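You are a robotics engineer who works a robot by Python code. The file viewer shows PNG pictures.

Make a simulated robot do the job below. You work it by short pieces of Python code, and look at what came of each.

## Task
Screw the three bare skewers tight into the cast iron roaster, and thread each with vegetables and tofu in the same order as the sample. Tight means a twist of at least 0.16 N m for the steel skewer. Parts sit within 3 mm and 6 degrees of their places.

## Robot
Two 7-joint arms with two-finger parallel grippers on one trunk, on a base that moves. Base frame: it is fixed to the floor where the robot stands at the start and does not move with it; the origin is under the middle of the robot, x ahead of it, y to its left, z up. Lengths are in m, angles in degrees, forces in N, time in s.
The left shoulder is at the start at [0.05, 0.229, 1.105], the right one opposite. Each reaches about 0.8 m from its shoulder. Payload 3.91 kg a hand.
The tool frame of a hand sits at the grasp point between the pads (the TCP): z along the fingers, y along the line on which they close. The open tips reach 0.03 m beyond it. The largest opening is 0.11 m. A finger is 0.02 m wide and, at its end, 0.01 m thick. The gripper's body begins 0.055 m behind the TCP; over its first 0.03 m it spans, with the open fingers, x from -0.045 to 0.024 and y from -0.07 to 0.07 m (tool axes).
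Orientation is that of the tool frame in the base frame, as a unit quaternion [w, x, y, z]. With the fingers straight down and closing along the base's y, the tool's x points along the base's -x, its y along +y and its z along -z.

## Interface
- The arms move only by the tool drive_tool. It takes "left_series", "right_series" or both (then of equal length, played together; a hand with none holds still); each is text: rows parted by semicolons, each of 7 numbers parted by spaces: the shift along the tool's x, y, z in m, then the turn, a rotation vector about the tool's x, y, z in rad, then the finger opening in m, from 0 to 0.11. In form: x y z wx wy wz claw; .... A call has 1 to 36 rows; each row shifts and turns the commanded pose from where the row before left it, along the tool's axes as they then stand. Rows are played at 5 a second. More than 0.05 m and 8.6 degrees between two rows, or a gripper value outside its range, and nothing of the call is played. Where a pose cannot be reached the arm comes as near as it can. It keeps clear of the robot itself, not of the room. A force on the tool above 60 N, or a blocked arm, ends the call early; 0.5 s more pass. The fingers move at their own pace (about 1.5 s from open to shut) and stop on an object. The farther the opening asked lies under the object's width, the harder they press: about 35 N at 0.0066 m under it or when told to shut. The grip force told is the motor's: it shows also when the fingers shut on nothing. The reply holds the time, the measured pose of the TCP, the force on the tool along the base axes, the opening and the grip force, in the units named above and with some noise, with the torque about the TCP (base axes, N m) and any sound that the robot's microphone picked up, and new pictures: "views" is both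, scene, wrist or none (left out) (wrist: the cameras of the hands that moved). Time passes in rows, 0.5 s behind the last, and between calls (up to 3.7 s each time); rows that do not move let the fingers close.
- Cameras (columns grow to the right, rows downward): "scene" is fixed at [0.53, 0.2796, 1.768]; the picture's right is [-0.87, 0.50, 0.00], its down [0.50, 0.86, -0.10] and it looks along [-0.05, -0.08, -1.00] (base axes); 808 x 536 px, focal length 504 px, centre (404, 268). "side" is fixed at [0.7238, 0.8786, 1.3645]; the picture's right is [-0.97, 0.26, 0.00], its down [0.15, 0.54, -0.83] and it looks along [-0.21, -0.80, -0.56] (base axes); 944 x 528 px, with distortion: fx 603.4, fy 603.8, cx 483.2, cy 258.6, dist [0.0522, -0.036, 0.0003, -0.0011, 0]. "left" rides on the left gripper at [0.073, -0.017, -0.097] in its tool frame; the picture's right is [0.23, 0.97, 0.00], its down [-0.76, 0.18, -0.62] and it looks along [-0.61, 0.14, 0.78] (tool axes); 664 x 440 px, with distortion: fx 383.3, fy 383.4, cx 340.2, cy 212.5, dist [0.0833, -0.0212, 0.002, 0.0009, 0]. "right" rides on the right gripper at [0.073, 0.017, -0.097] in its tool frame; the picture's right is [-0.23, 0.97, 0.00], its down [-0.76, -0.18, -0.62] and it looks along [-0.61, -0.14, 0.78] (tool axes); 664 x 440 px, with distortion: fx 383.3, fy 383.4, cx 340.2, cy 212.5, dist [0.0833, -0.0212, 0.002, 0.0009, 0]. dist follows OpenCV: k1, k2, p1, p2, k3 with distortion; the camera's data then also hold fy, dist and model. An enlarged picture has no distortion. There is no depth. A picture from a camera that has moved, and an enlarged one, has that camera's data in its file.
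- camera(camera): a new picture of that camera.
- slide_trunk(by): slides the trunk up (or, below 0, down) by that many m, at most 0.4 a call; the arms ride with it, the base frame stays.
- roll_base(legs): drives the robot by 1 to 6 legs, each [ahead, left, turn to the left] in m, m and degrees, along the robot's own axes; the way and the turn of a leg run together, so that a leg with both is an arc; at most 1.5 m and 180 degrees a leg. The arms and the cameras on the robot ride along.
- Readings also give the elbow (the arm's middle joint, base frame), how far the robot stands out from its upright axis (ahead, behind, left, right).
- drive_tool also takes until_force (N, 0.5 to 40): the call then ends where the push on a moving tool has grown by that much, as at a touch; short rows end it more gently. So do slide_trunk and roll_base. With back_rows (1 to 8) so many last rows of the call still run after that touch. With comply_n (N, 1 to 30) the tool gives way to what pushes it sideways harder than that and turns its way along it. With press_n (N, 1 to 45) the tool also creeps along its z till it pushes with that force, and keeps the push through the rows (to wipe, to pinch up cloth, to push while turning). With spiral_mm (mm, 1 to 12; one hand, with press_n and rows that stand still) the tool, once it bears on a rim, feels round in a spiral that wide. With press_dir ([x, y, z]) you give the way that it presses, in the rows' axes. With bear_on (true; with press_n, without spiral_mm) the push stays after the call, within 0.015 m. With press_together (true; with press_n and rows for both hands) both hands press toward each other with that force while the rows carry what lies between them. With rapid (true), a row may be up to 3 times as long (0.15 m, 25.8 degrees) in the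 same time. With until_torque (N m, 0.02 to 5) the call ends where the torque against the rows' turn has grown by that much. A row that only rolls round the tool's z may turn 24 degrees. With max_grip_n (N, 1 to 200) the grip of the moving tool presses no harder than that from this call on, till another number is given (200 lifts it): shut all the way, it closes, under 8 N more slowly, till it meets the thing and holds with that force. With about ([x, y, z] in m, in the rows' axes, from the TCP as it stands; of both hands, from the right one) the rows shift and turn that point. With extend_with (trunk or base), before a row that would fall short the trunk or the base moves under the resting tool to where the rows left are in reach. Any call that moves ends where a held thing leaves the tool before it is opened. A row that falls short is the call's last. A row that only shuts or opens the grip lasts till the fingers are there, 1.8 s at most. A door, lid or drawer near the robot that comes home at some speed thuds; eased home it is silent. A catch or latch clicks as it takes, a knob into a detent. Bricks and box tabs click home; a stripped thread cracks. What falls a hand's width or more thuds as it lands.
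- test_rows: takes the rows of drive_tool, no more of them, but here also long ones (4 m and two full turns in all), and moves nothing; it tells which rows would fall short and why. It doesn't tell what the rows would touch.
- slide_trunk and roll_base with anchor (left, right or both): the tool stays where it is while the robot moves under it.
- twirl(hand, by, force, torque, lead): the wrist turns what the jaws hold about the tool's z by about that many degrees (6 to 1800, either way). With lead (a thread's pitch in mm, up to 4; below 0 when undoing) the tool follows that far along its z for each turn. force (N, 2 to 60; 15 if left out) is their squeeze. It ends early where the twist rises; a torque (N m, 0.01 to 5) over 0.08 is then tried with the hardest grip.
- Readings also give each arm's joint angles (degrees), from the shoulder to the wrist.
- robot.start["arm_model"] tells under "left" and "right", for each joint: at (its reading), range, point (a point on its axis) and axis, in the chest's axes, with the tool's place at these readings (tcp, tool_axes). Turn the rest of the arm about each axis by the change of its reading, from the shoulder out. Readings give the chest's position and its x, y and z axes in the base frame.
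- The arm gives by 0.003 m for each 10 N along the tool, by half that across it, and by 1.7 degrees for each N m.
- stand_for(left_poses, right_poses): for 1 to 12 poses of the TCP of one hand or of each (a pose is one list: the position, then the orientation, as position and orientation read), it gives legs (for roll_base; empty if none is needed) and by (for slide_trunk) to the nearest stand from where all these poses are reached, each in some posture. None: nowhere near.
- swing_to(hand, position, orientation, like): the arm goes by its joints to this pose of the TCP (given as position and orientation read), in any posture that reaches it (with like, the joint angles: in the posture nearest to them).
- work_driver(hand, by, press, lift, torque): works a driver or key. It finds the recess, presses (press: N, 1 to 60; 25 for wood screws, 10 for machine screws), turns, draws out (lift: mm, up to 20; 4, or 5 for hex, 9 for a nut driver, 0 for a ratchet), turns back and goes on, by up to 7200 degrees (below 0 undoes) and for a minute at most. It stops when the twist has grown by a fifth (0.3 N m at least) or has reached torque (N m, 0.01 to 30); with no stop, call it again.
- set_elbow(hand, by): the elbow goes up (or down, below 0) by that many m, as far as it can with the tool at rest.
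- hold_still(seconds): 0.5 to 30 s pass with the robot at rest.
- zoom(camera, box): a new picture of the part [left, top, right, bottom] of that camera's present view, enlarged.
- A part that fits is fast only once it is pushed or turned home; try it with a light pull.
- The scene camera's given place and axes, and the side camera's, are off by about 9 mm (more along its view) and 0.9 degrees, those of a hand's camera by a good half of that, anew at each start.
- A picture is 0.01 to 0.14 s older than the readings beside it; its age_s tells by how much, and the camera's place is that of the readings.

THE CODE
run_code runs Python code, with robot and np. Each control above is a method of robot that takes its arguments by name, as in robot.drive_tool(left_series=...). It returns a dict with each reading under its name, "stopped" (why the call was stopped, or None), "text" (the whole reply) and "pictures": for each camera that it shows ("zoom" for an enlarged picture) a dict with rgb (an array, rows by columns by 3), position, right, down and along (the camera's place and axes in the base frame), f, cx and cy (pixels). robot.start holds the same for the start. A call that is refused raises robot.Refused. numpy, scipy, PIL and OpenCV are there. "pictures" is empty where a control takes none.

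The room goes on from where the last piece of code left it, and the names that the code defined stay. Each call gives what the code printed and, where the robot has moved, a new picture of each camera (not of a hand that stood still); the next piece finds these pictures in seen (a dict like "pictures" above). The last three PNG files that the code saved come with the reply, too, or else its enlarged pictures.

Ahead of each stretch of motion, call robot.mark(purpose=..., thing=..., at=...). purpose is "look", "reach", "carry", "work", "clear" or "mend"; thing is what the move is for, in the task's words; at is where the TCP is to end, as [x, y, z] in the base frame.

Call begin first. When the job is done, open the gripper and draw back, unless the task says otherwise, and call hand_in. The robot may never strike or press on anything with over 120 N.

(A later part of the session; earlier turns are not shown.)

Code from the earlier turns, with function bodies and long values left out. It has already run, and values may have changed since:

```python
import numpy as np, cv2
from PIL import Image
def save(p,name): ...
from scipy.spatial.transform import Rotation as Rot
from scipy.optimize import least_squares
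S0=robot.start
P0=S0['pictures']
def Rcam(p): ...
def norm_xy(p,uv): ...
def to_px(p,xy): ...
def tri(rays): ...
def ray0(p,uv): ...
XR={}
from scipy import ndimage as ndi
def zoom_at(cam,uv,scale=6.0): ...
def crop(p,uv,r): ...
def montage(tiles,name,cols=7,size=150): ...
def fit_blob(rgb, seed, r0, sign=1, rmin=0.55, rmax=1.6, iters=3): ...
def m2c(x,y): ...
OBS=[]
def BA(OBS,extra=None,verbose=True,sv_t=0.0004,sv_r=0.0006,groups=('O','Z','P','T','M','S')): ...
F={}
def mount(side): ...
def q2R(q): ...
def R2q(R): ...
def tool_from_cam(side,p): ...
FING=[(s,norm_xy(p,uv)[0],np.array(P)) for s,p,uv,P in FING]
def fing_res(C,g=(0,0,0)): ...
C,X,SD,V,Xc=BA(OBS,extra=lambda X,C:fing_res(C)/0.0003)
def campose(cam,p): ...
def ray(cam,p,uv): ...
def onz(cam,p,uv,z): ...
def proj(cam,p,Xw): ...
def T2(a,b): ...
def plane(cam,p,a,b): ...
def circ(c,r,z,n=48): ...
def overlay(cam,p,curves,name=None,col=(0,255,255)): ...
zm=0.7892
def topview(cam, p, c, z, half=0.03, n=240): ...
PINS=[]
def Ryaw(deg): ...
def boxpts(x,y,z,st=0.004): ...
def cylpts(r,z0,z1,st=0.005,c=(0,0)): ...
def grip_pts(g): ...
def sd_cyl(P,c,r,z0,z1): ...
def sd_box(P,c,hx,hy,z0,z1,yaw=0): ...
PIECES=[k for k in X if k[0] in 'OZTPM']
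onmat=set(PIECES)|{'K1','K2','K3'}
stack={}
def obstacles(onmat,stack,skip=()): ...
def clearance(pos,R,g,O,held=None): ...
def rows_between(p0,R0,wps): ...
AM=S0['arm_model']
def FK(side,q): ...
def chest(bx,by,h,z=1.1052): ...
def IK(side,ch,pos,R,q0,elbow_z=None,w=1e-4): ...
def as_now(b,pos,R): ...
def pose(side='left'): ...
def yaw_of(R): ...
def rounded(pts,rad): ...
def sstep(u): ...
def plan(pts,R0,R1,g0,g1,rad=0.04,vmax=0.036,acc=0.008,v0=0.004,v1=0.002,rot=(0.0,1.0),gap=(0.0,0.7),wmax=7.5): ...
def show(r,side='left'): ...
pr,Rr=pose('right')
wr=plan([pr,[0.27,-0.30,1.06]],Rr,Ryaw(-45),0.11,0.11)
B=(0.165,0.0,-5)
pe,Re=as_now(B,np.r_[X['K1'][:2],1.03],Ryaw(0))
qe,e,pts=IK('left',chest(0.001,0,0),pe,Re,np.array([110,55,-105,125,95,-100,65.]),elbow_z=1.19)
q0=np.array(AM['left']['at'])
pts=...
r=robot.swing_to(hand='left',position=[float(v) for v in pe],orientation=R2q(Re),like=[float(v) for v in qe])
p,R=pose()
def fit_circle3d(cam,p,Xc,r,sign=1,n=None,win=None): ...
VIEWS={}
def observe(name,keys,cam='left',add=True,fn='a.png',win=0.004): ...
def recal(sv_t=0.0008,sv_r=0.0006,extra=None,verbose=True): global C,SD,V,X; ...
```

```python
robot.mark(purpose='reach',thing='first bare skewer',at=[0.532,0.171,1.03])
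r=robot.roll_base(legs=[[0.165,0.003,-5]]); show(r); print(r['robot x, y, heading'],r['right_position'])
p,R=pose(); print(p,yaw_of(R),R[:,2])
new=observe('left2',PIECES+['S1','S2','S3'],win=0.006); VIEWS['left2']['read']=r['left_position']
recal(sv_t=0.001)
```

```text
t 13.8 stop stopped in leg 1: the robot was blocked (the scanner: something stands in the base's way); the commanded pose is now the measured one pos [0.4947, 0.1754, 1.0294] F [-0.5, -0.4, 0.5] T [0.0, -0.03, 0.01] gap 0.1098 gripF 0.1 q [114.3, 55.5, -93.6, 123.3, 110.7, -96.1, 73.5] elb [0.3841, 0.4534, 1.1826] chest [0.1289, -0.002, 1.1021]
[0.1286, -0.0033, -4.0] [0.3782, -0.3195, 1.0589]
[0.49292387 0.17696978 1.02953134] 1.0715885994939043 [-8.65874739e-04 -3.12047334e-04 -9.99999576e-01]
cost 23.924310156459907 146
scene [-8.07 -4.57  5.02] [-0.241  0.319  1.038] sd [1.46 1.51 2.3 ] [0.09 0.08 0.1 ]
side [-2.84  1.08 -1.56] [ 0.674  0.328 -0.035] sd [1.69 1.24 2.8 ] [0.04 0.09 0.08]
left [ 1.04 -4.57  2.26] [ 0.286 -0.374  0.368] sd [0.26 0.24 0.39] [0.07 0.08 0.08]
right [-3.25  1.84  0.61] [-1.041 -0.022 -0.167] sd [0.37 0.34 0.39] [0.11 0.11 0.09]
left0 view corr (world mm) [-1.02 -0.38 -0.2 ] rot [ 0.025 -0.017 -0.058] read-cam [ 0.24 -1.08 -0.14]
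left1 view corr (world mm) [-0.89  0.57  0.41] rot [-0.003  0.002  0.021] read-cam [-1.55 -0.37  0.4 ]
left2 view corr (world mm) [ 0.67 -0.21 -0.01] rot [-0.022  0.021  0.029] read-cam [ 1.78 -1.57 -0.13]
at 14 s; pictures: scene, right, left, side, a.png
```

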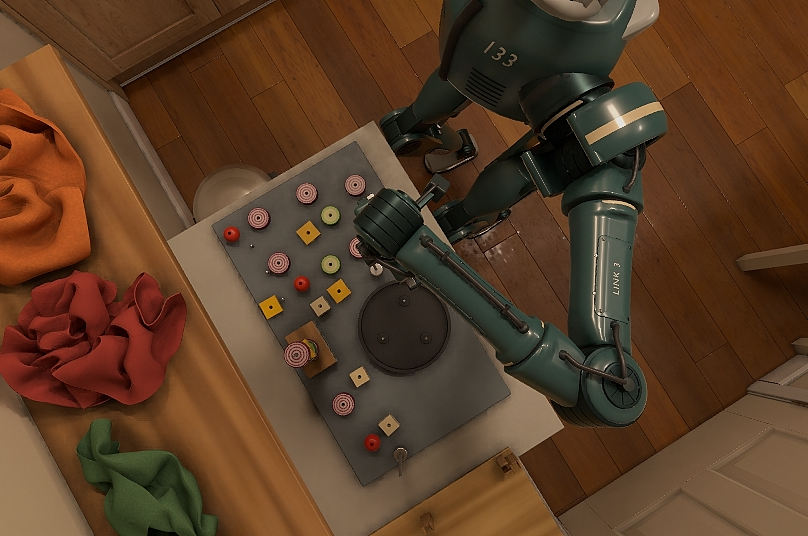

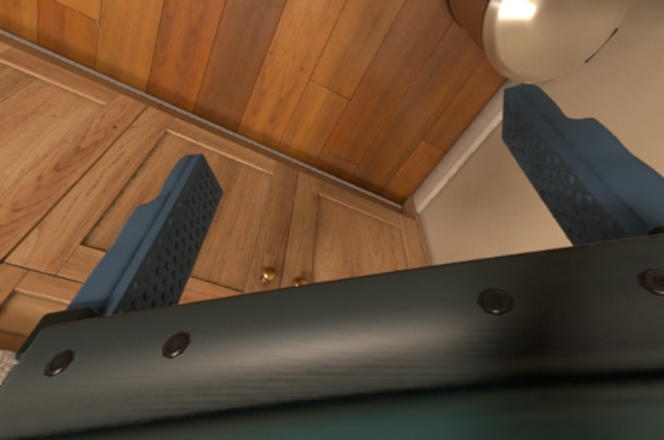

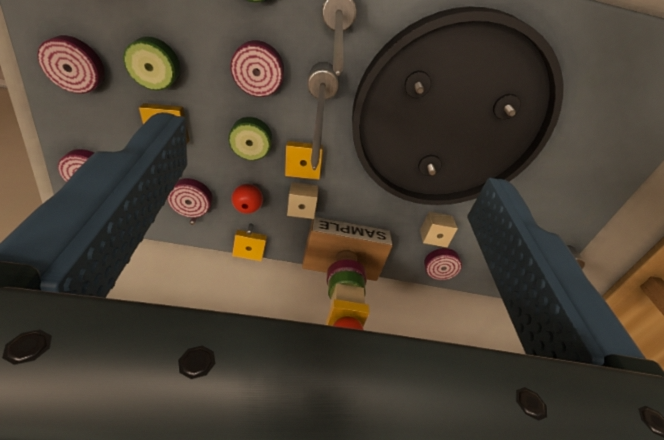

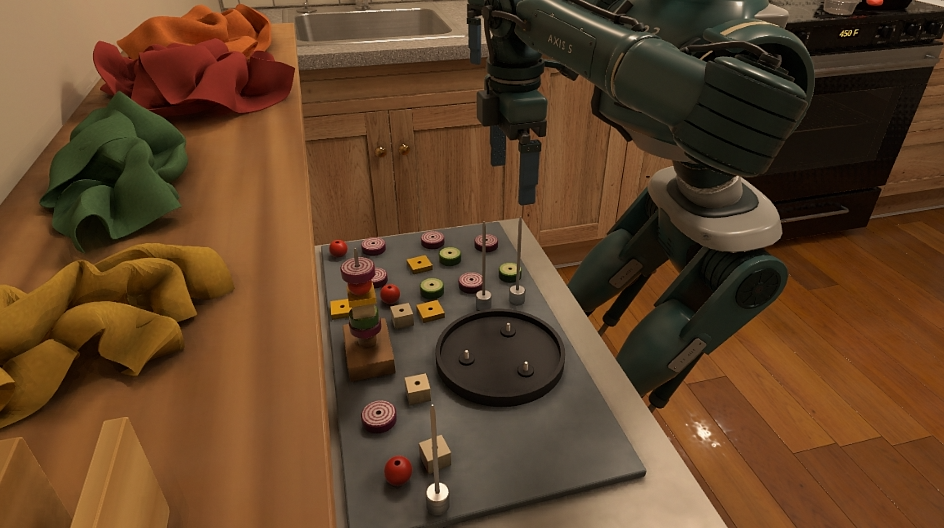

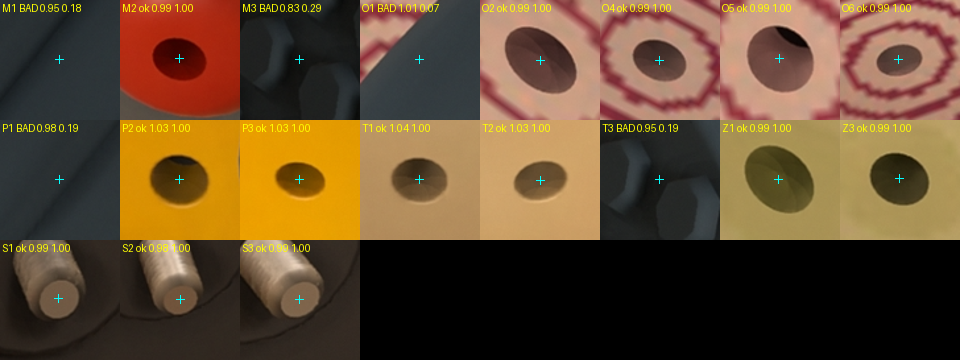

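```python
def locate(keys=None,fn=None,win=0.004,name=None,verbose=True):
    keys=keys if keys is not None else [k for k in onmat if k[0]!='K']+[s for s in('S1','S2','S3') if s not in stack]
    new=observe(name or 'tmp',keys,add=name is not None,fn=fn,win=win)
    p=robot.camera(camera='left')['pictures']['left']; c0,R0=campose('left',p)
    XY=np.array([o['xy'] for o in new]).reshape(-1,2); XW=np.array([X[o['k']] for o in new]).reshape(-1,3)
    def f(x):
        R=Rot.from_rotvec(x[3:]).as_matrix()@R0; Xc=(XW-c0-x[:3])@R
        return np.r_[((Xc[:,:2]/Xc[:,2:]-XY)*Xc[:,2:]/0.00012).ravel(),x[:3]/0.0008,x[3:]/0.0006]
    s=least_squares(f,np.zeros(6),x_scale=0.001,loss='soft_l1',f_scale=2); x=s.x
    c=c0+x[:3]; Rc=Rot.from_rotvec(x[3:]).as_matrix()@R0
    t,Rm=mount('left'); tc=t+Rm@C['left'][:3]; Rmc=Rm@Rot.from_rotvec(C['left'][3:]).as_matrix()
    R=Rc@Rmc.T; pos=c-R@tc
    if verbose: print('locate n=%d'%len(new),pos.round(4),'yaw %.2f'%yaw_of(R),'zaxis',np.degrees(R[:2,2]).round(2),'corr',(x[:3]*1000).round(2),np.degrees(x[3:]).round(2),'rms %.2f'%(np.sqrt(np.mean(s.fun[:-6]**2))*.12 if len(new) else 0))
    return pos,R
CMD=[p.copy(),R.copy()]   # tracked commanded pose
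ACT=list(locate()); CMD=[ACT[0].copy(),ACT[1].copy()]; GAP=0.11
def check(wps,O,held=None,start=None):
    seq=([start] if start else [])+wps; worst={}
    for i,(a,b) in enumerate(zip(seq[:-1],seq[1:])):
        for t in (0.33,0.67,1.0):
            pos=a[0]+(b[0]-a[0])*t; R=b[1] if t>.5 else a[1]
            for d,k in clearance(pos,R,a[2]+(b[2]-a[2])*t,O,held)[:3]:
                if k not in worst or d<worst[k][0]: worst[k]=(round(d,4),i)
    return sorted((v[0],k,v[1]) for k,v in worst.items())[:4]
def to_cmd(wps):
    ep=ACT[0]-CMD[0]; eR=ACT[1]@CMD[1].T
    return [(p-ep,eR.T@R,g) for p,R,g in wps]
def rows(wps): return rows_between(CMD[0],CMD[1],to_cmd(wps))
def run(wps,**kw):
    global CMD,ACT,GAP,last
    cw=to_cmd(wps); r=robot.drive_tool(left_series=rows_between(CMD[0],CMD[1],cw),**kw); last=r; show(r)
    if r['stopped']:
        ACT=list(pose()); CMD=[ACT[0].copy(),ACT[1].copy()]
    else:
        CMD=[cw[-1][0],cw[-1][1]]; ACT=[wps[-1][0].copy(),wps[-1][1].copy()]
    GAP=wps[-1][2]
    return r
def sync(**kw):
    global ACT
    a=locate(**kw); print('  off plan mm',((a[0]-ACT[0])*1000).round(2),'deg',np.degrees(Rot.from_matrix(a[1]@ACT[1].T).as_rotvec()).round(2),' act-cmd',((a[0]-CMD[0])*1000).round(2)); ACT=list(a)
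k='K1'; tgt=np.r_[X[k][:2],0.93]
w=plan([ACT[0],np.r_[X[k][:2],1.0],tgt],ACT[1],Ryaw(0),GAP,0.026,rad=0.03,vmax=0.025,gap=(0,0.7))
print(len(w),check(w,obstacles(onmat,stack),start=(ACT[0],ACT[1],GAP)),robot.test_rows(left_series=rows(w))['text'])
robot.mark(purpose='reach',thing='first bare skewer',at=[float(X[k][0]),float(X[k][1]),0.905])
run(w); sync(fn='a.png',name='left3'); VIEWS['left3']['read']=last['left_position']
```

```text
locate n=14 [0.4936 0.1768 1.0295] yaw 1.10 zaxis [-0.08 -0.04] corr [ 0.73 -0.2   0.01] [-0.02  0.03  0.03] rms 0.04
7 [(0.0105, 'K1', 6), (0.0428, 'K2', 4), (0.0894, 'roaster', 6), (0.1669, 'S1', 2)] every row is in reach
t 15.7 stop None pos [0.5313, 0.1715, 0.9294] F [-0.7, -0.2, -1.0] T [-0.02, 0.01, 0.02] gap 0.0262 gripF 0.0 q [102.4, 53.1, -101.2, 119.7, 95.9, -85.1, 69.6] elb [0.4058, 0.4446, 1.1401] chest [0.1289, -0.0019, 1.1023]
locate n=15 [0.531  0.1718 0.9298] yaw -0.06 zaxis [-0.01 -0.17] corr [-0.11 -0.14 -0.82] [ 0.14  0.05 -0.08] rms 0.04
  off plan mm [-0.54  0.44 -0.19] deg [-0.17  0.01 -0.06]  act-cmd [-0.54  0.44 -0.19]
at 16 s; pictures: scene, left, side, a.png
```

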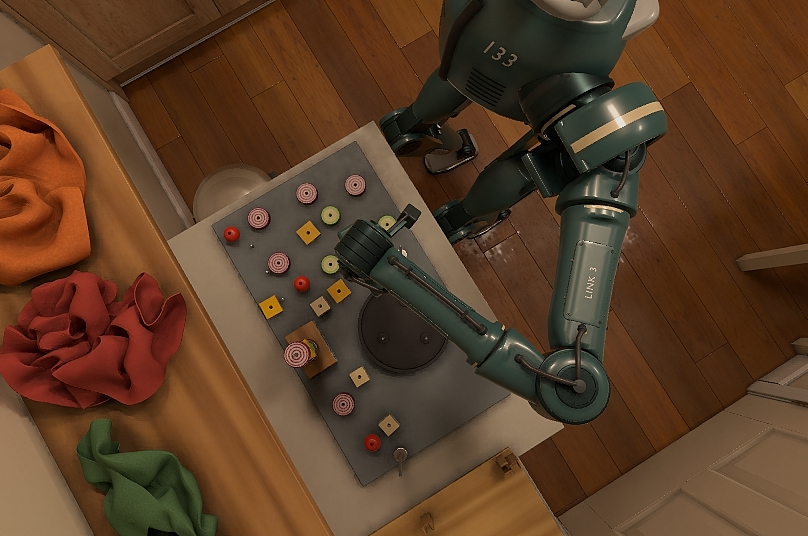

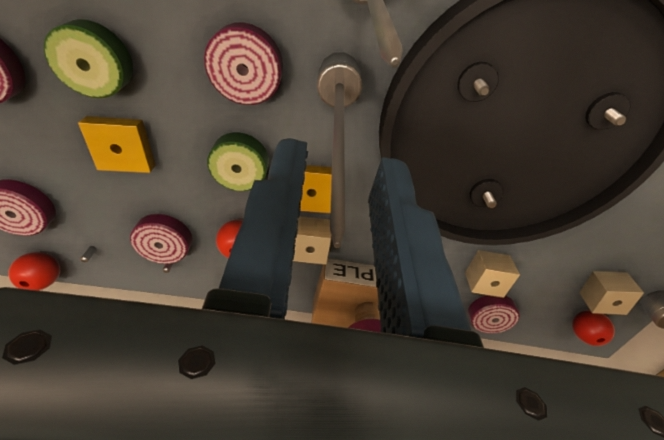

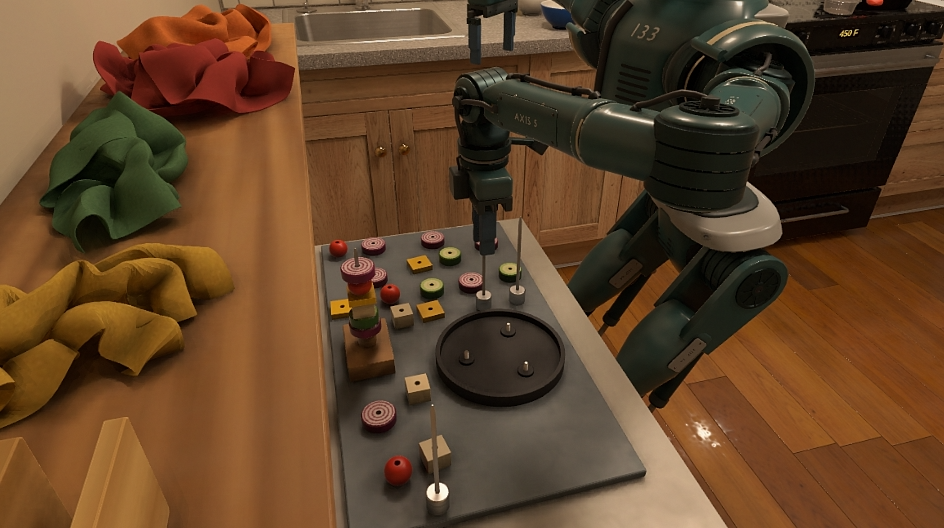

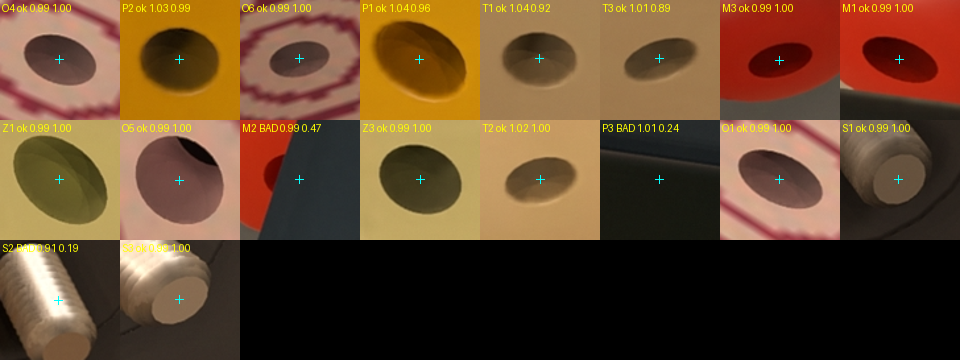

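```python
recal(sv_t=0.0008,sv_r=0.0015)
def camtool():
    t,Rm=mount('left'); return t+Rm@C['left'][:3],Rm@Rot.from_rotvec(C['left'][3:]).as_matrix()
def proj_tool(p,Pt):
    tc,Rmc=camtool(); Xc=(np.atleast_2d(Pt)-tc)@Rmc; return to_px(p,Xc[:,:2]/Xc[:,2:])
def ov_tool(p,curves,name,col=(0,255,255)):
    im=p['rgb'].copy()
    for cu in curves:
        q=proj_tool(p,np.array(cu,float)); cv2.polylines(im,[np.round(q*16).astype(np.int32)],False,col,1,cv2.LINE_AA,4)
    if name: Image.fromarray(im).save(name)
    return im
def locate(keys=None,fn=None,win=0.004,name=None,verbose=True):
    keys=keys if keys is not None else [k for k in onmat if k[0]!='K']+[s for s in('S1','S2','S3') if s not in stack]
    new=observe(name or 'tmp',keys,add=name is not None,fn=fn,win=win)
    p=robot.camera(camera='left')['pictures']['left']; c0,R0=campose('left',p)
    XY=np.array([o['xy'] for o in new]).reshape(-1,2); XW=np.array([X[o['k']] for o in new]).reshape(-1,3)
    def f(x):
        R=Rot.from_rotvec(x[3:]).as_matrix()@R0; Xc=(XW-c0-x[:3])@R
        return np.r_[((Xc[:,:2]/Xc[:,2:]-XY)*Xc[:,2:]/0.00007).ravel(),x[:3]/0.0008,x[3:]/0.0015]
    s=least_squares(f,np.zeros(6),x_scale=0.001,loss='soft_l1',f_scale=2); x=s.x
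    c=c0+x[:3]; Rc=Rot.from_rotvec(x[3:]).as_matrix()@R0
    tc,Rmc=camtool(); R=Rc@Rmc.T; pos=c-R@tc
    if verbose: print('locate n=%d'%len(new),pos.round(4),'yaw %.2f'%yaw_of(R),'zaxis',np.degrees(R[:2,2]).round(2),'corr',(x[:3]*1000).round(2),np.degrees(x[3:]).round(2),'rms %.2f'%(np.sqrt(np.mean(s.fun[:-6]**2))*.07 if len(new) else 0))
    return pos,R
sync(); print(last['left_orientation'])
g=0.013
def pads(g): return [[(0.01,s*g/2,-0.04),(0.01,s*g/2,0.03),(-0.01,s*g/2,0.03),(-0.01,s*g/2,-0.04)] for s in(1,-1)]
kt=(X['K1']-ACT[0])@ACT[1]; kb=(np.r_[X['K1'][:2],zm+0.02]-ACT[0])@ACT[1]; print(kt,kb)
z=zoom_at('left',(338,195),3.3); ov_tool(z,pads(0.026)+[[kt,kb]],'a.png')
z=zoom_at('left',(338,100),6); ov_tool(z,[(circ(X['K1'],0.012,zm+0.02)-ACT[0])@ACT[1],[kt,kb]],'b.png')
z=zoom_at('side',(484,230),6); overlay('side',z,[np.array(c)@ACT[1].T+ACT[0] for c in pads(0.026)],'c.png')
```

```text
cost 24.064697860053087 176
scene [-7.77 -4.51  5.59] [-0.229  0.304  1.048] sd [1.34 1.45 1.91] [0.09 0.08 0.1 ]
side [-2.66  0.7  -0.72] [ 0.674  0.326 -0.02 ] sd [1.57 1.   2.27] [0.04 0.09 0.07]
left [ 0.96 -4.53  2.24] [ 0.301 -0.353  0.419] sd [0.27 0.25 0.38] [0.08 0.08 0.08]
right [-3.21  1.94  0.65] [-1.002 -0.035 -0.168] sd [0.4  0.4  0.38] [0.14 0.13 0.1 ]
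left0 view corr (world mm) [-0.93 -0.39 -0.13] rot [-0.018 -0.042 -0.063] read-cam [ 0.24 -1.08 -0.14]
left1 view corr (world mm) [-0.79  0.46  0.56] rot [-0.031 -0.019  0.052] read-cam [-1.55 -0.37  0.4 ]
left2 view corr (world mm) [ 0.81 -0.14  0.23] rot [-0.073  0.033  0.052] read-cam [ 1.78 -1.57 -0.13]
left3 view corr (world mm) [-0.09 -0.12 -0.47] rot [ 0.101  0.064 -0.064] read-cam [ 0.1  -0.34 -1.26]
locate n=14 [0.531  0.1718 0.9301] yaw -0.04 zaxis [-0.02 -0.21] corr [-0.11 -0.16 -0.48] [ 0.11  0.06 -0.06] rms 0.02
  off plan mm [-0.02 -0.05  0.33] deg [-0.03  0.01  0.02]  act-cmd [-0.56  0.4   0.14]
[0.0, 0.0, 1.0, -0.002]
[-0.00038623 -0.0004509  -0.00974662] [-4.26462823e-04  1.97500893e-05  1.20936178e-01]
at 16 s; pictures: a.png, b.png, c.png
```

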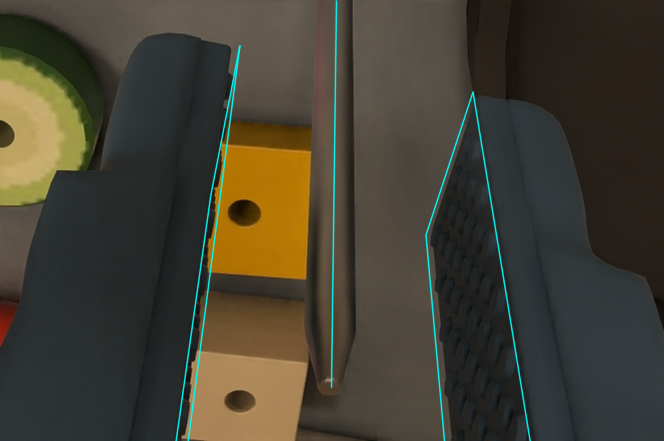

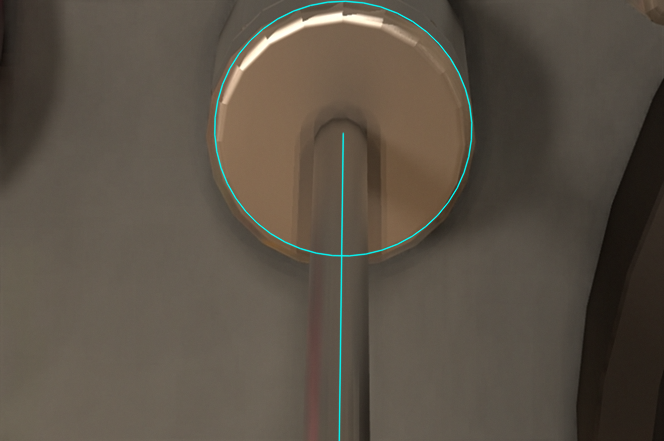

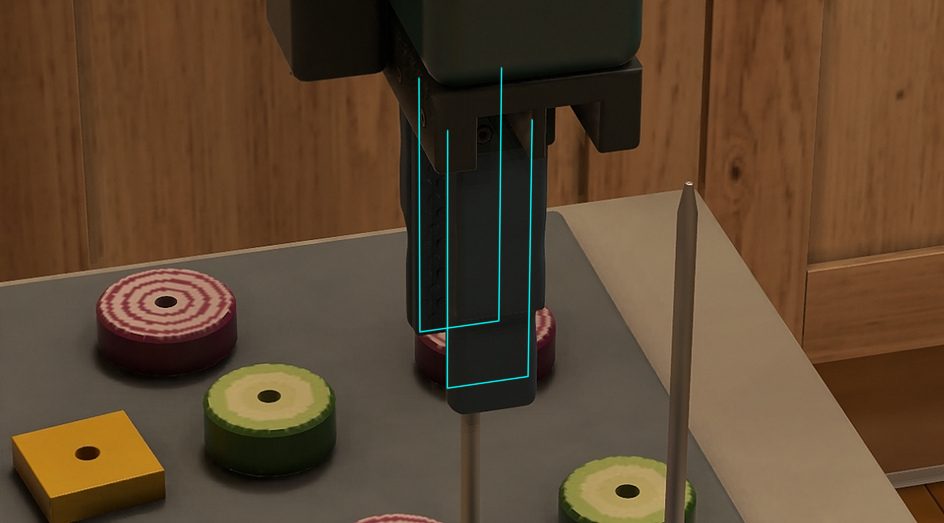

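```python
def enh(img,g=0.5,gain=1.0): return np.clip((img/255.)**g*255*gain,0,255).astype(np.uint8)
F['m1']=zoom_at('left',(295,172),6); F['m2']=zoom_at('left',(385,185),6)
def big(p,box,s): 
    im=Image.fromarray(enh(p['rgb'],0.6,1.2)).crop(box); return im.resize((im.width*s,im.height*s),Image.BICUBIC)
Image.fromarray(np.hstack([enh(F['m1']['rgb'],.6,1.2),enh(F['m2']['rgb'],.6,1.2)])).save('a.png')
zs=zoom_at('side',(484,230),6); big(zs,(390,260,570,450),5).save('b.png')
for P in [(0.01,-0.0131,0.03),(-0.01,-0.0131,0.03),(0.01,0.0131,0.03),(-0.01,0.0131,0.03),(0.01,0.0231,0.03),(-0.01,0.0231,0.03)]:
    print(P,proj_tool(F['m1'] if P[1]<0 else F['m2'],P).round(1),((proj('side',zs,ACT[1]@P+ACT[0])-[390,260]+.5)*5-.5).round(1))
print('rod',((proj('side',zs,np.r_[X['K1'][:2],0.875])-[390,260]+.5)*5-.5).round(1))
```

```text
(0.01, -0.0131, 0.03) [[419.5  39.9]] [[543.4 302.8]]
(-0.01, -0.0131, 0.03) [[366.6 313.1]] [[148.8 358.3]]
(0.01, 0.0131, 0.03) [[308.2  46.9]] [[690.5 583.1]]
(-0.01, 0.0131, 0.03) [[222.6 306.7]] [[286.9 641.4]]
(0.01, 0.0231, 0.03) [[465.3  78.2]] [[748.5 693.8]]
(-0.01, 0.0231, 0.03) [[368.1 333.2]] [[341.5 753.2]]
rod [[405.3 899.9]]
at 16 s; pictures: a.png, b.png
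```

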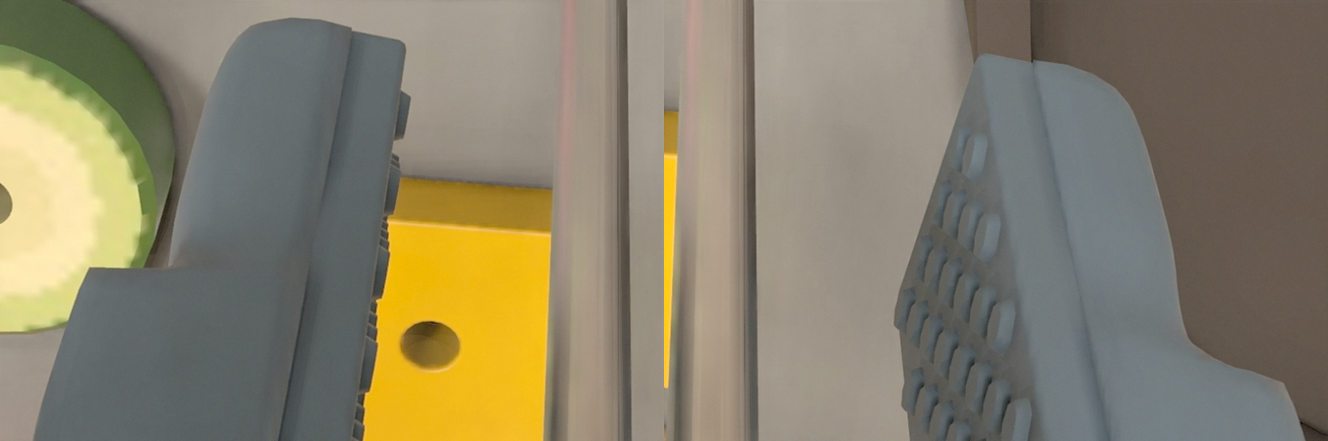

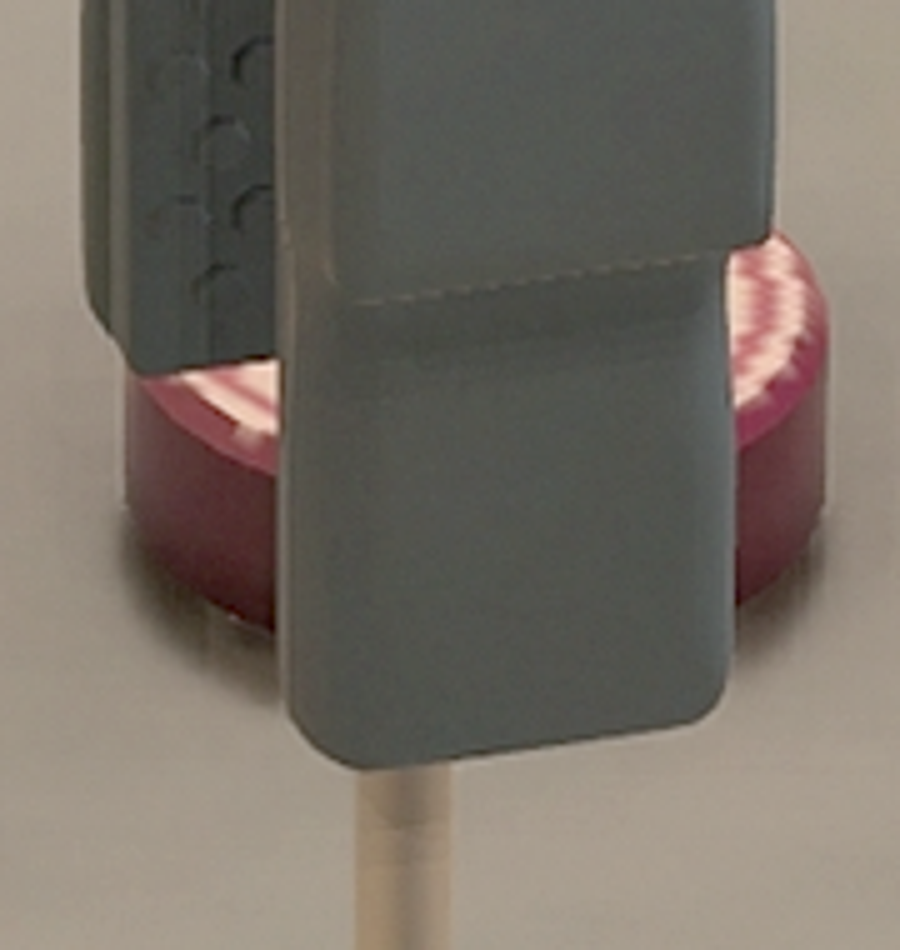

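```python
FING=[(s,xy,np.array([P[0],np.sign(P[1])*0.0557,P[2]])) for s,xy,P in FING[:8]]
FING+=[('left',norm_xy(F['m1'],(406,40))[0],np.array([0.01,-0.0138,0.03])),('left',norm_xy(F['m2'],(316,50))[0],np.array([0.01,0.0138,0.03])),('left',norm_xy(F['m2'],(228,320))[0],np.array([-0.01,0.0138,0.03]))]
recal(sv_t=0.0008,sv_r=0.0015); print((fing_res(C)*1000).round(2))
sync()
for P in [(-0.01,-0.0138,0.03),(-0.01,0.0138,0.03),(0.01,0.0231,0.03),(-0.01,0.0231,0.03)]:
    print(P,((proj('side',zs,ACT[1]@P+ACT[0])-[390,260]+.5)*5-.5).round(1))
print({k:X[k].round(4) for k in('S1','S2','S3','K1','K2','K3','O5','P2')})
```

```text
cost 25.626866731987782 182
scene [-7.03 -5.16  4.51] [-0.223  0.307  1.048] sd [1.33 1.44 1.89] [0.09 0.08 0.1 ]
side [-1.77 -0.67 -0.91] [ 0.677  0.328 -0.023] sd [1.53 0.99 2.25] [0.04 0.09 0.07]
left [ 1.05 -4.4   0.58] [ 0.309 -0.355  0.417] sd [0.24 0.23 0.37] [0.08 0.08 0.08]
right [-3.21  2.23 -1.12] [-0.993 -0.045 -0.177] sd [0.41 0.4  0.38] [0.14 0.13 0.1 ]
left0 view corr (world mm) [-0.89 -0.4  -0.12] rot [-0.016 -0.045 -0.064] read-cam [ 0.24 -1.08 -0.14]
left1 view corr (world mm) [-0.76  0.56  0.56] rot [-0.027 -0.022  0.052] read-cam [-1.55 -0.37  0.4 ]
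left2 view corr (world mm) [ 0.81 -0.1   0.24] rot [-0.07   0.032  0.053] read-cam [ 1.78 -1.57 -0.13]
left3 view corr (world mm) [-0.11 -0.1  -0.43] rot [ 0.104  0.061 -0.064] read-cam [ 0.1  -0.34 -1.26]
[-0.09  0.04  0.06 -0.06 -0.02  0.09 -0.23  0.33 -0.17 -0.07  0.07  0.17
 -0.03 -0.13  0.04  0.    0.18  0.07 -0.05  0.09  0.14 -0.8 ]
locate n=14 [0.531  0.1718 0.9302] yaw -0.04 zaxis [-0.02 -0.21] corr [-0.1  -0.07 -0.41] [ 0.1   0.06 -0.06] rms 0.02
  off plan mm [0.   0.07 0.05] deg [-0.01  0.01 -0.  ]  act-cmd [-0.56  0.47  0.19]
(-0.01, -0.0138, 0.03) [[126.6 379.9]]
(-0.01, 0.0138, 0.03) [[271.6 678.9]]
(0.01, 0.0231, 0.03) [[729.3 723.6]]
(-0.01, 0.0231, 0.03) [[322.2 783.2]]
{'S1': array([0.5154, 0.249 , 0.8154]), 'S2': array([0.5864, 0.2888, 0.8154]), 'S3': array([0.5164, 0.3303, 0.8154]), 'K1': array([0.5304, 0.1712, 0.9413]), 'K2': array([0.4769, 0.1718, 0.9412]), 'K3': array([0.6664, 0.4868, 0.9413]), 'O5': array([0.5359, 0.1169, 0.8054]), 'P2': array([0.6128, 0.1689, 0.8012])}
at 16 s; pictures: 308_zoom.png, 309_zoom.png, 310_zoom.png
```

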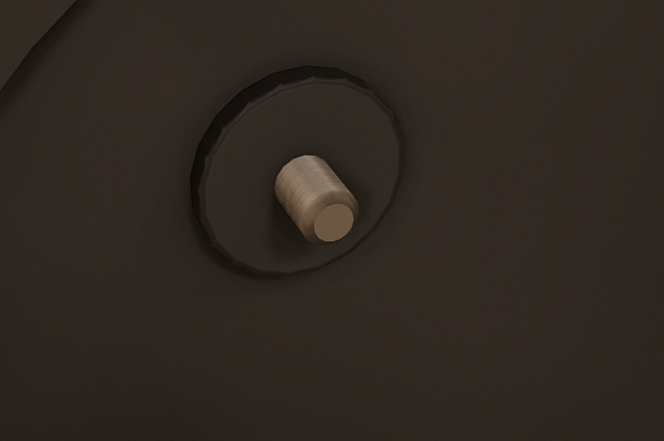

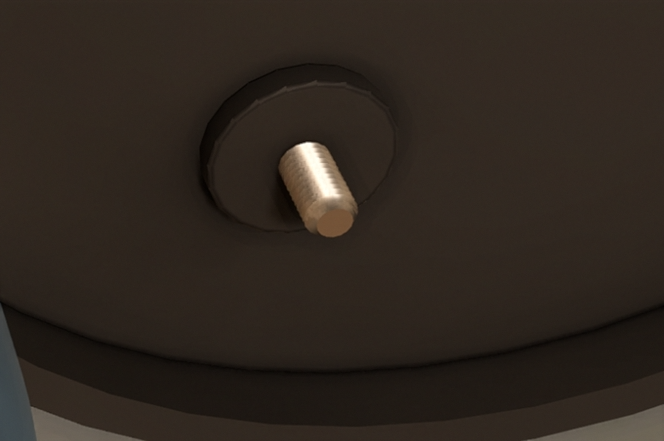

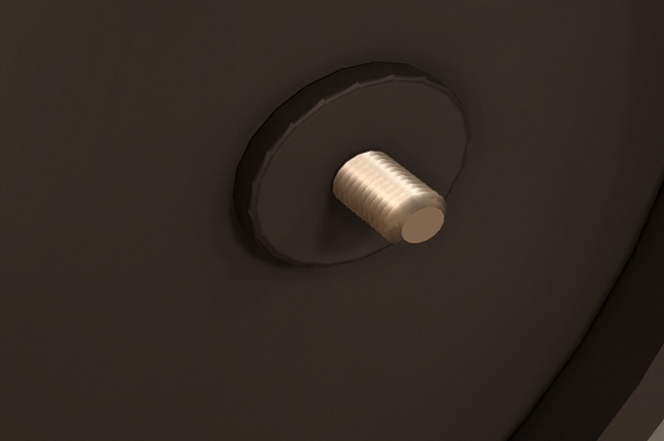

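```python
FING=[(s,xy,np.array([P[0],np.sign(P[1])*(0.05552 if abs(P[1])>0.03 else 0.01372),P[2]])) for s,xy,P in FING]
recal(sv_t=0.0008,sv_r=0.0015,verbose=False)
zm=X['O5'][2]-0.014; RC=(X['S1']+X['S2']+X['S3'])/3; PINS=[p+[-0.0012,0,0.0016] for p in PINS]; print(zm,X['K1'],X['S2'])
sync(fn='a.png')
k='K1'; tgt=np.r_[X[k][:2],X[k][2]-0.035]
w=plan([ACT[0],tgt],ACT[1],Ryaw(0),GAP,0.016,vmax=0.012,gap=(0,1)); w.append((w[-1][0],w[-1][1],0.0)); print(len(w))
run(w); onmat.discard(k); sync(fn='a.png')
z=zoom_at('left',(338,110),5); ov_tool(z,[circ([0,0],0.012,0.035*-1+0.129),[(0,0,0.03),(0,0,0.094)]],'b.png')
```

```text
0.7909349703800042 [0.53066838 0.17128548 0.94091428] [0.58663701 0.28886618 0.81495248]
locate n=14 [0.531  0.1718 0.9302] yaw -0.04 zaxis [-0.02 -0.21] corr [-0.1  -0.08 -0.42] [ 0.1   0.06 -0.06] rms 0.02
  off plan mm [ 0.   -0.01 -0.01] deg [-0. -0.  0.]  act-cmd [-0.55  0.46  0.18]
4
t 17.3 stop None pos [0.5305, 0.1704, 0.9055] F [0.6, 0.4, -0.9] T [-0.01, 0.0, 0.03] gap 0.0044 gripF 35.3 q [99.5, 52.7, -102.6, 119.9, 92.3, -82.9, 70.3] elb [0.4121, 0.4415, 1.1342] chest [0.1289, -0.002, 1.1023]
locate n=10 [0.5311 0.1709 0.9059] yaw -0.05 zaxis [0.16 0.14] corr [-0.38 -0.01 -0.48] [-0.01  0.05  0.05] rms 0.01
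  off plan mm [ 0.48 -0.39 -0.05] deg [ 0.14 -0.16 -0.05]  act-cmd [-0.08  0.07  0.13]
at 17 s; pictures: scene, left, side, a.png, b.png
```

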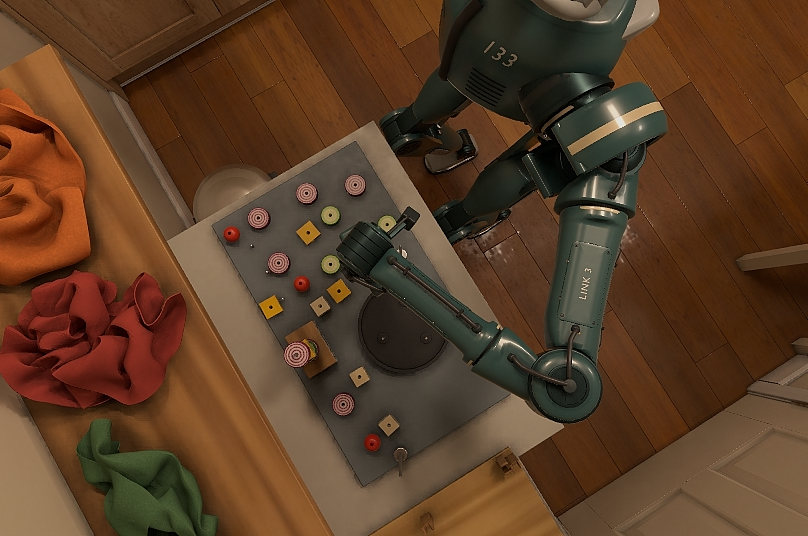

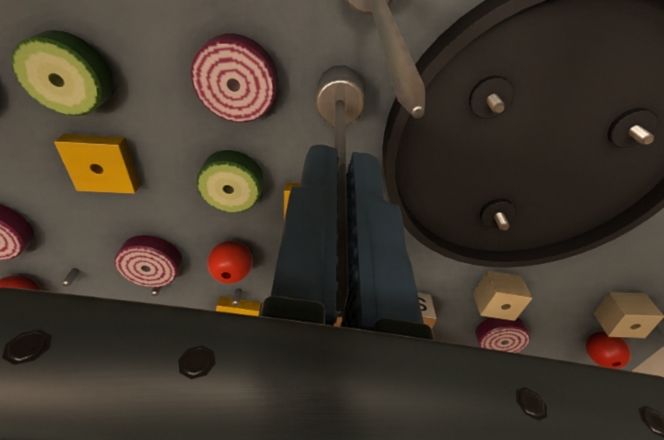

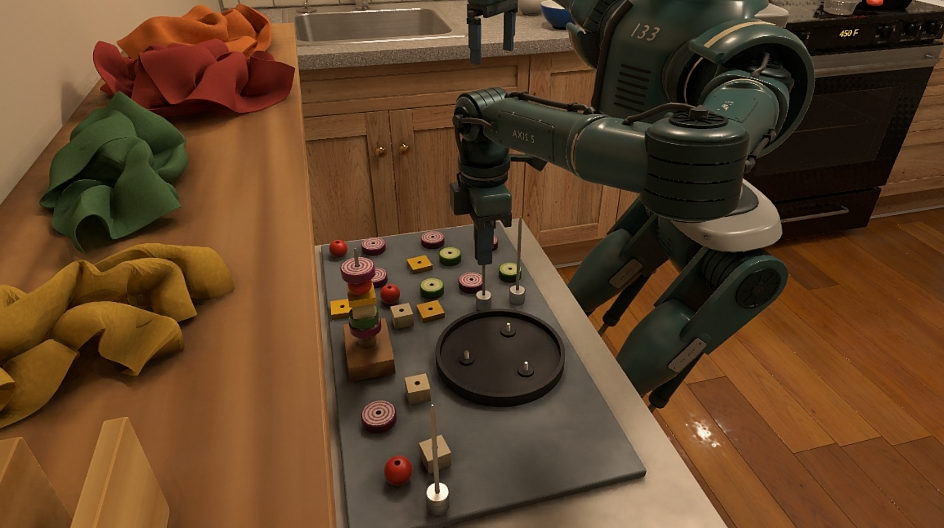

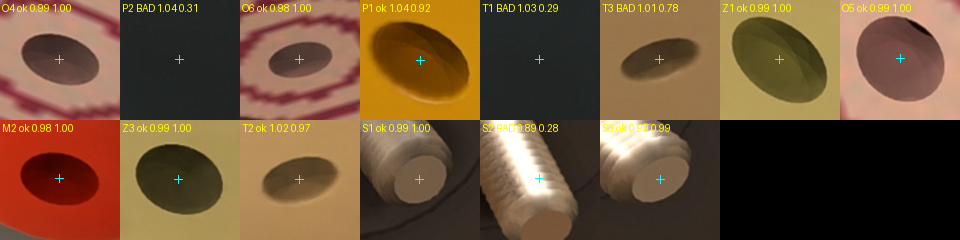

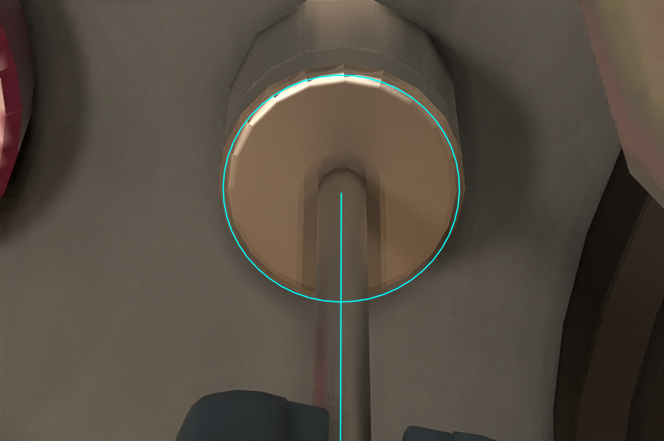

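```python
EP=np.array([-0.0002,0.0002,0.00015]); ER=np.eye(3)
def to_cmd(wps): return [(p-EP,ER.T@R,g) for p,R,g in wps]
def here(): return CMD[0]+EP,ER@CMD[1]
SK=np.vstack([cylpts(0.0125,0.094,0.115,0.004),cylpts(0.0025,0.03,0.094,0.004)])
s='S2'; p0,R0=here()
tgt=np.r_[X[s][:2]+[0.0004,0],X[s][2]+0.004+0.115]
w=plan([p0,p0+[0,0,0.048],tgt+[0,0,0.02],tgt],R0,Ryaw(0),0,0,rad=[0.025,0.018],vmax=0.025,acc=0.006)
print(len(w),check(w[1:],obstacles(onmat,stack),held=SK),robot.test_rows(left_series=rows(w))['text'])
robot.mark(purpose='carry',thing='first skewer to its stud in the roaster',at=[float(v) for v in tgt])
run(w); sync(fn='a.png')
def side_view(s,name,scale=6):
    z=zoom_at('side',proj('side',P0['side'],X[s]+[0,0,0.02])[0],scale); save(z,name); return z
z=side_view(s,'b.png')
z=zoom_at('left',(338,100),5); ov_tool(z,[circ([0,0],0.012,0.094),[(0,0,0.03),(0,0,0.094)],(circ(X[s],0.011,X[s][2]-0.012)-ACT[0])@ACT[1]],'c.png')
```

```text
11 [(0.004, 'S2', 8), (0.008, 'roaster', 8), (0.0255, 'O5', 0), (0.0301, 'K2c', 0)] every row is in reach
t 19.9 stop None pos [0.587, 0.2865, 0.9333] F [0.4, 0.9, -1.5] T [0.02, -0.02, 0.0] gap 0.0044 gripF 34.7 q [101.6, 64.9, -100.8, 106.3, 94.6, -88.4, 44.7] elb [0.3607, 0.4867, 1.1309] chest [0.1289, -0.0023, 1.1041]
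locate n=6 [0.5868 0.2879 0.934 ] yaw -0.04 zaxis [0.05 0.06] corr [-1.38 -0.72  0.48] [-0.02  0.06 -0.  ] rms 0.02
  off plan mm [-0.28 -1.01 -0.  ] deg [ 0.06 -0.05 -0.04]  act-cmd [-0.48 -0.81  0.15]
at 20 s; pictures: scene, left, side, a.png, b.png, c.png
```

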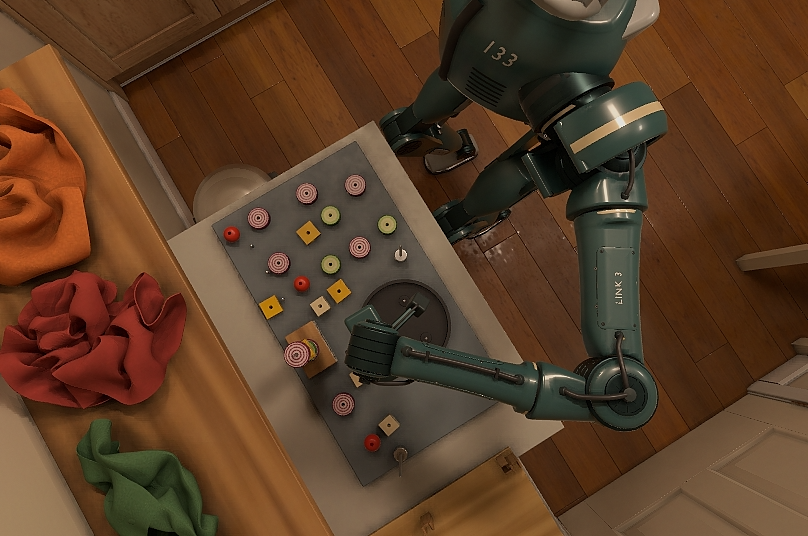

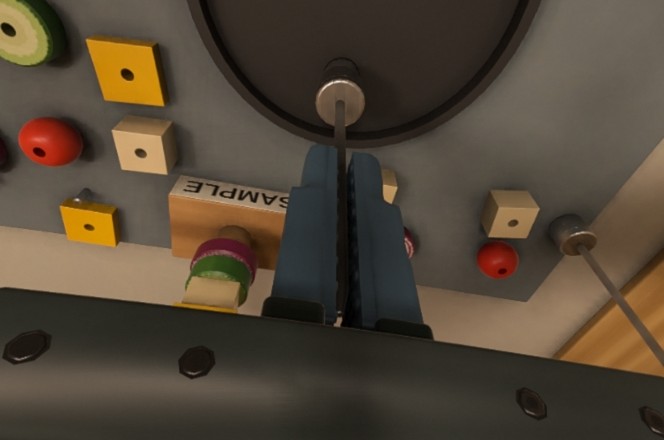

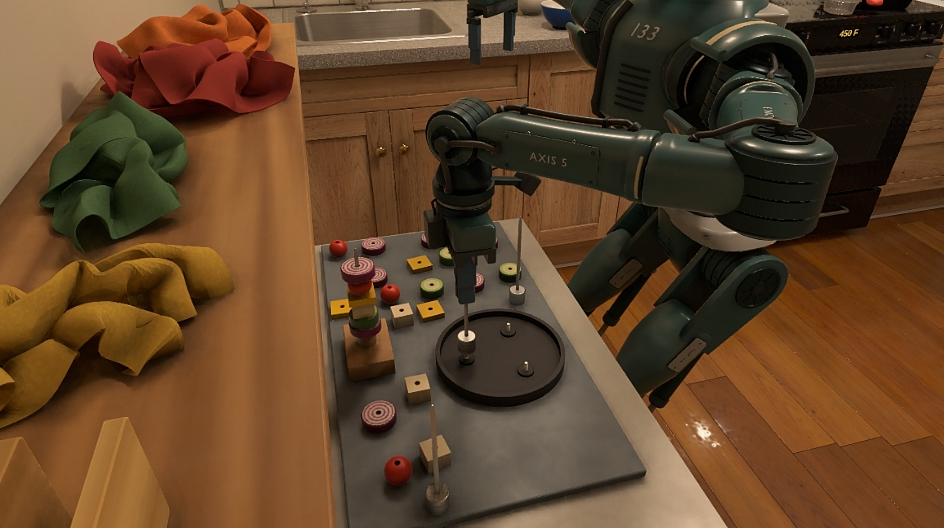

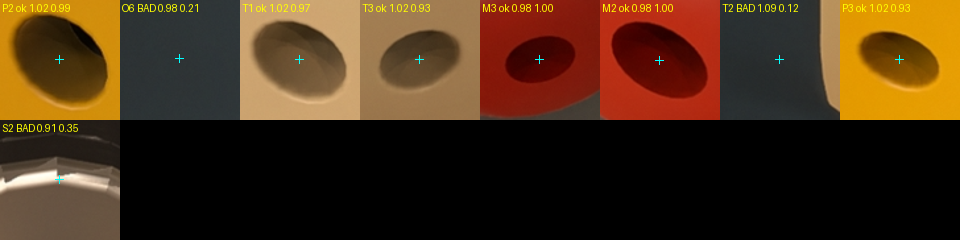

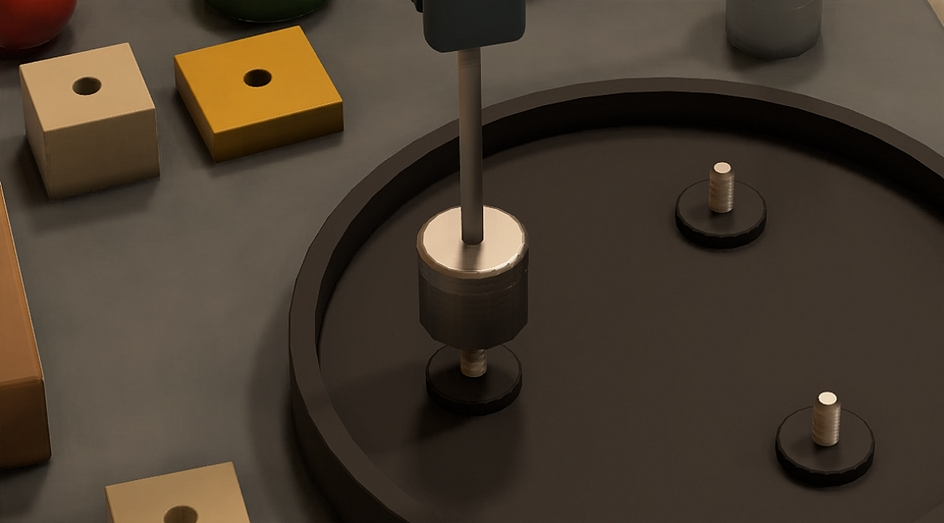

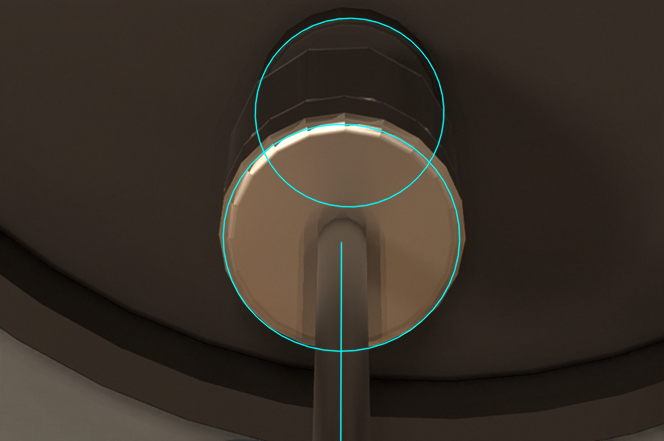

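```python
r=robot.hold_still(seconds=0.8); show(r); sync(fn='a.png')
```

```text
t 20.7 stop None pos [0.587, 0.2865, 0.9334] F [0.3, -0.3, 0.3] T [0.02, -0.03, 0.01] gap 0.0044 gripF 35.1 q [101.6, 64.9, -100.8, 106.3, 94.6, -88.4, 44.7] elb [0.3607, 0.4867, 1.1309] chest [0.129, -0.0024, 1.1041]
locate n=5 [0.5867 0.2882 0.9336] yaw -0.02 zaxis [0.07 0.04] corr [-1.51 -0.33  0.11] [-0.03  0.04  0.  ] rms 0.01
  off plan mm [-0.11  0.29 -0.34] deg [-0.02 -0.02  0.02]  act-cmd [-0.59 -0.51 -0.19]
at 21 s; pictures: scene, side, a.png
```

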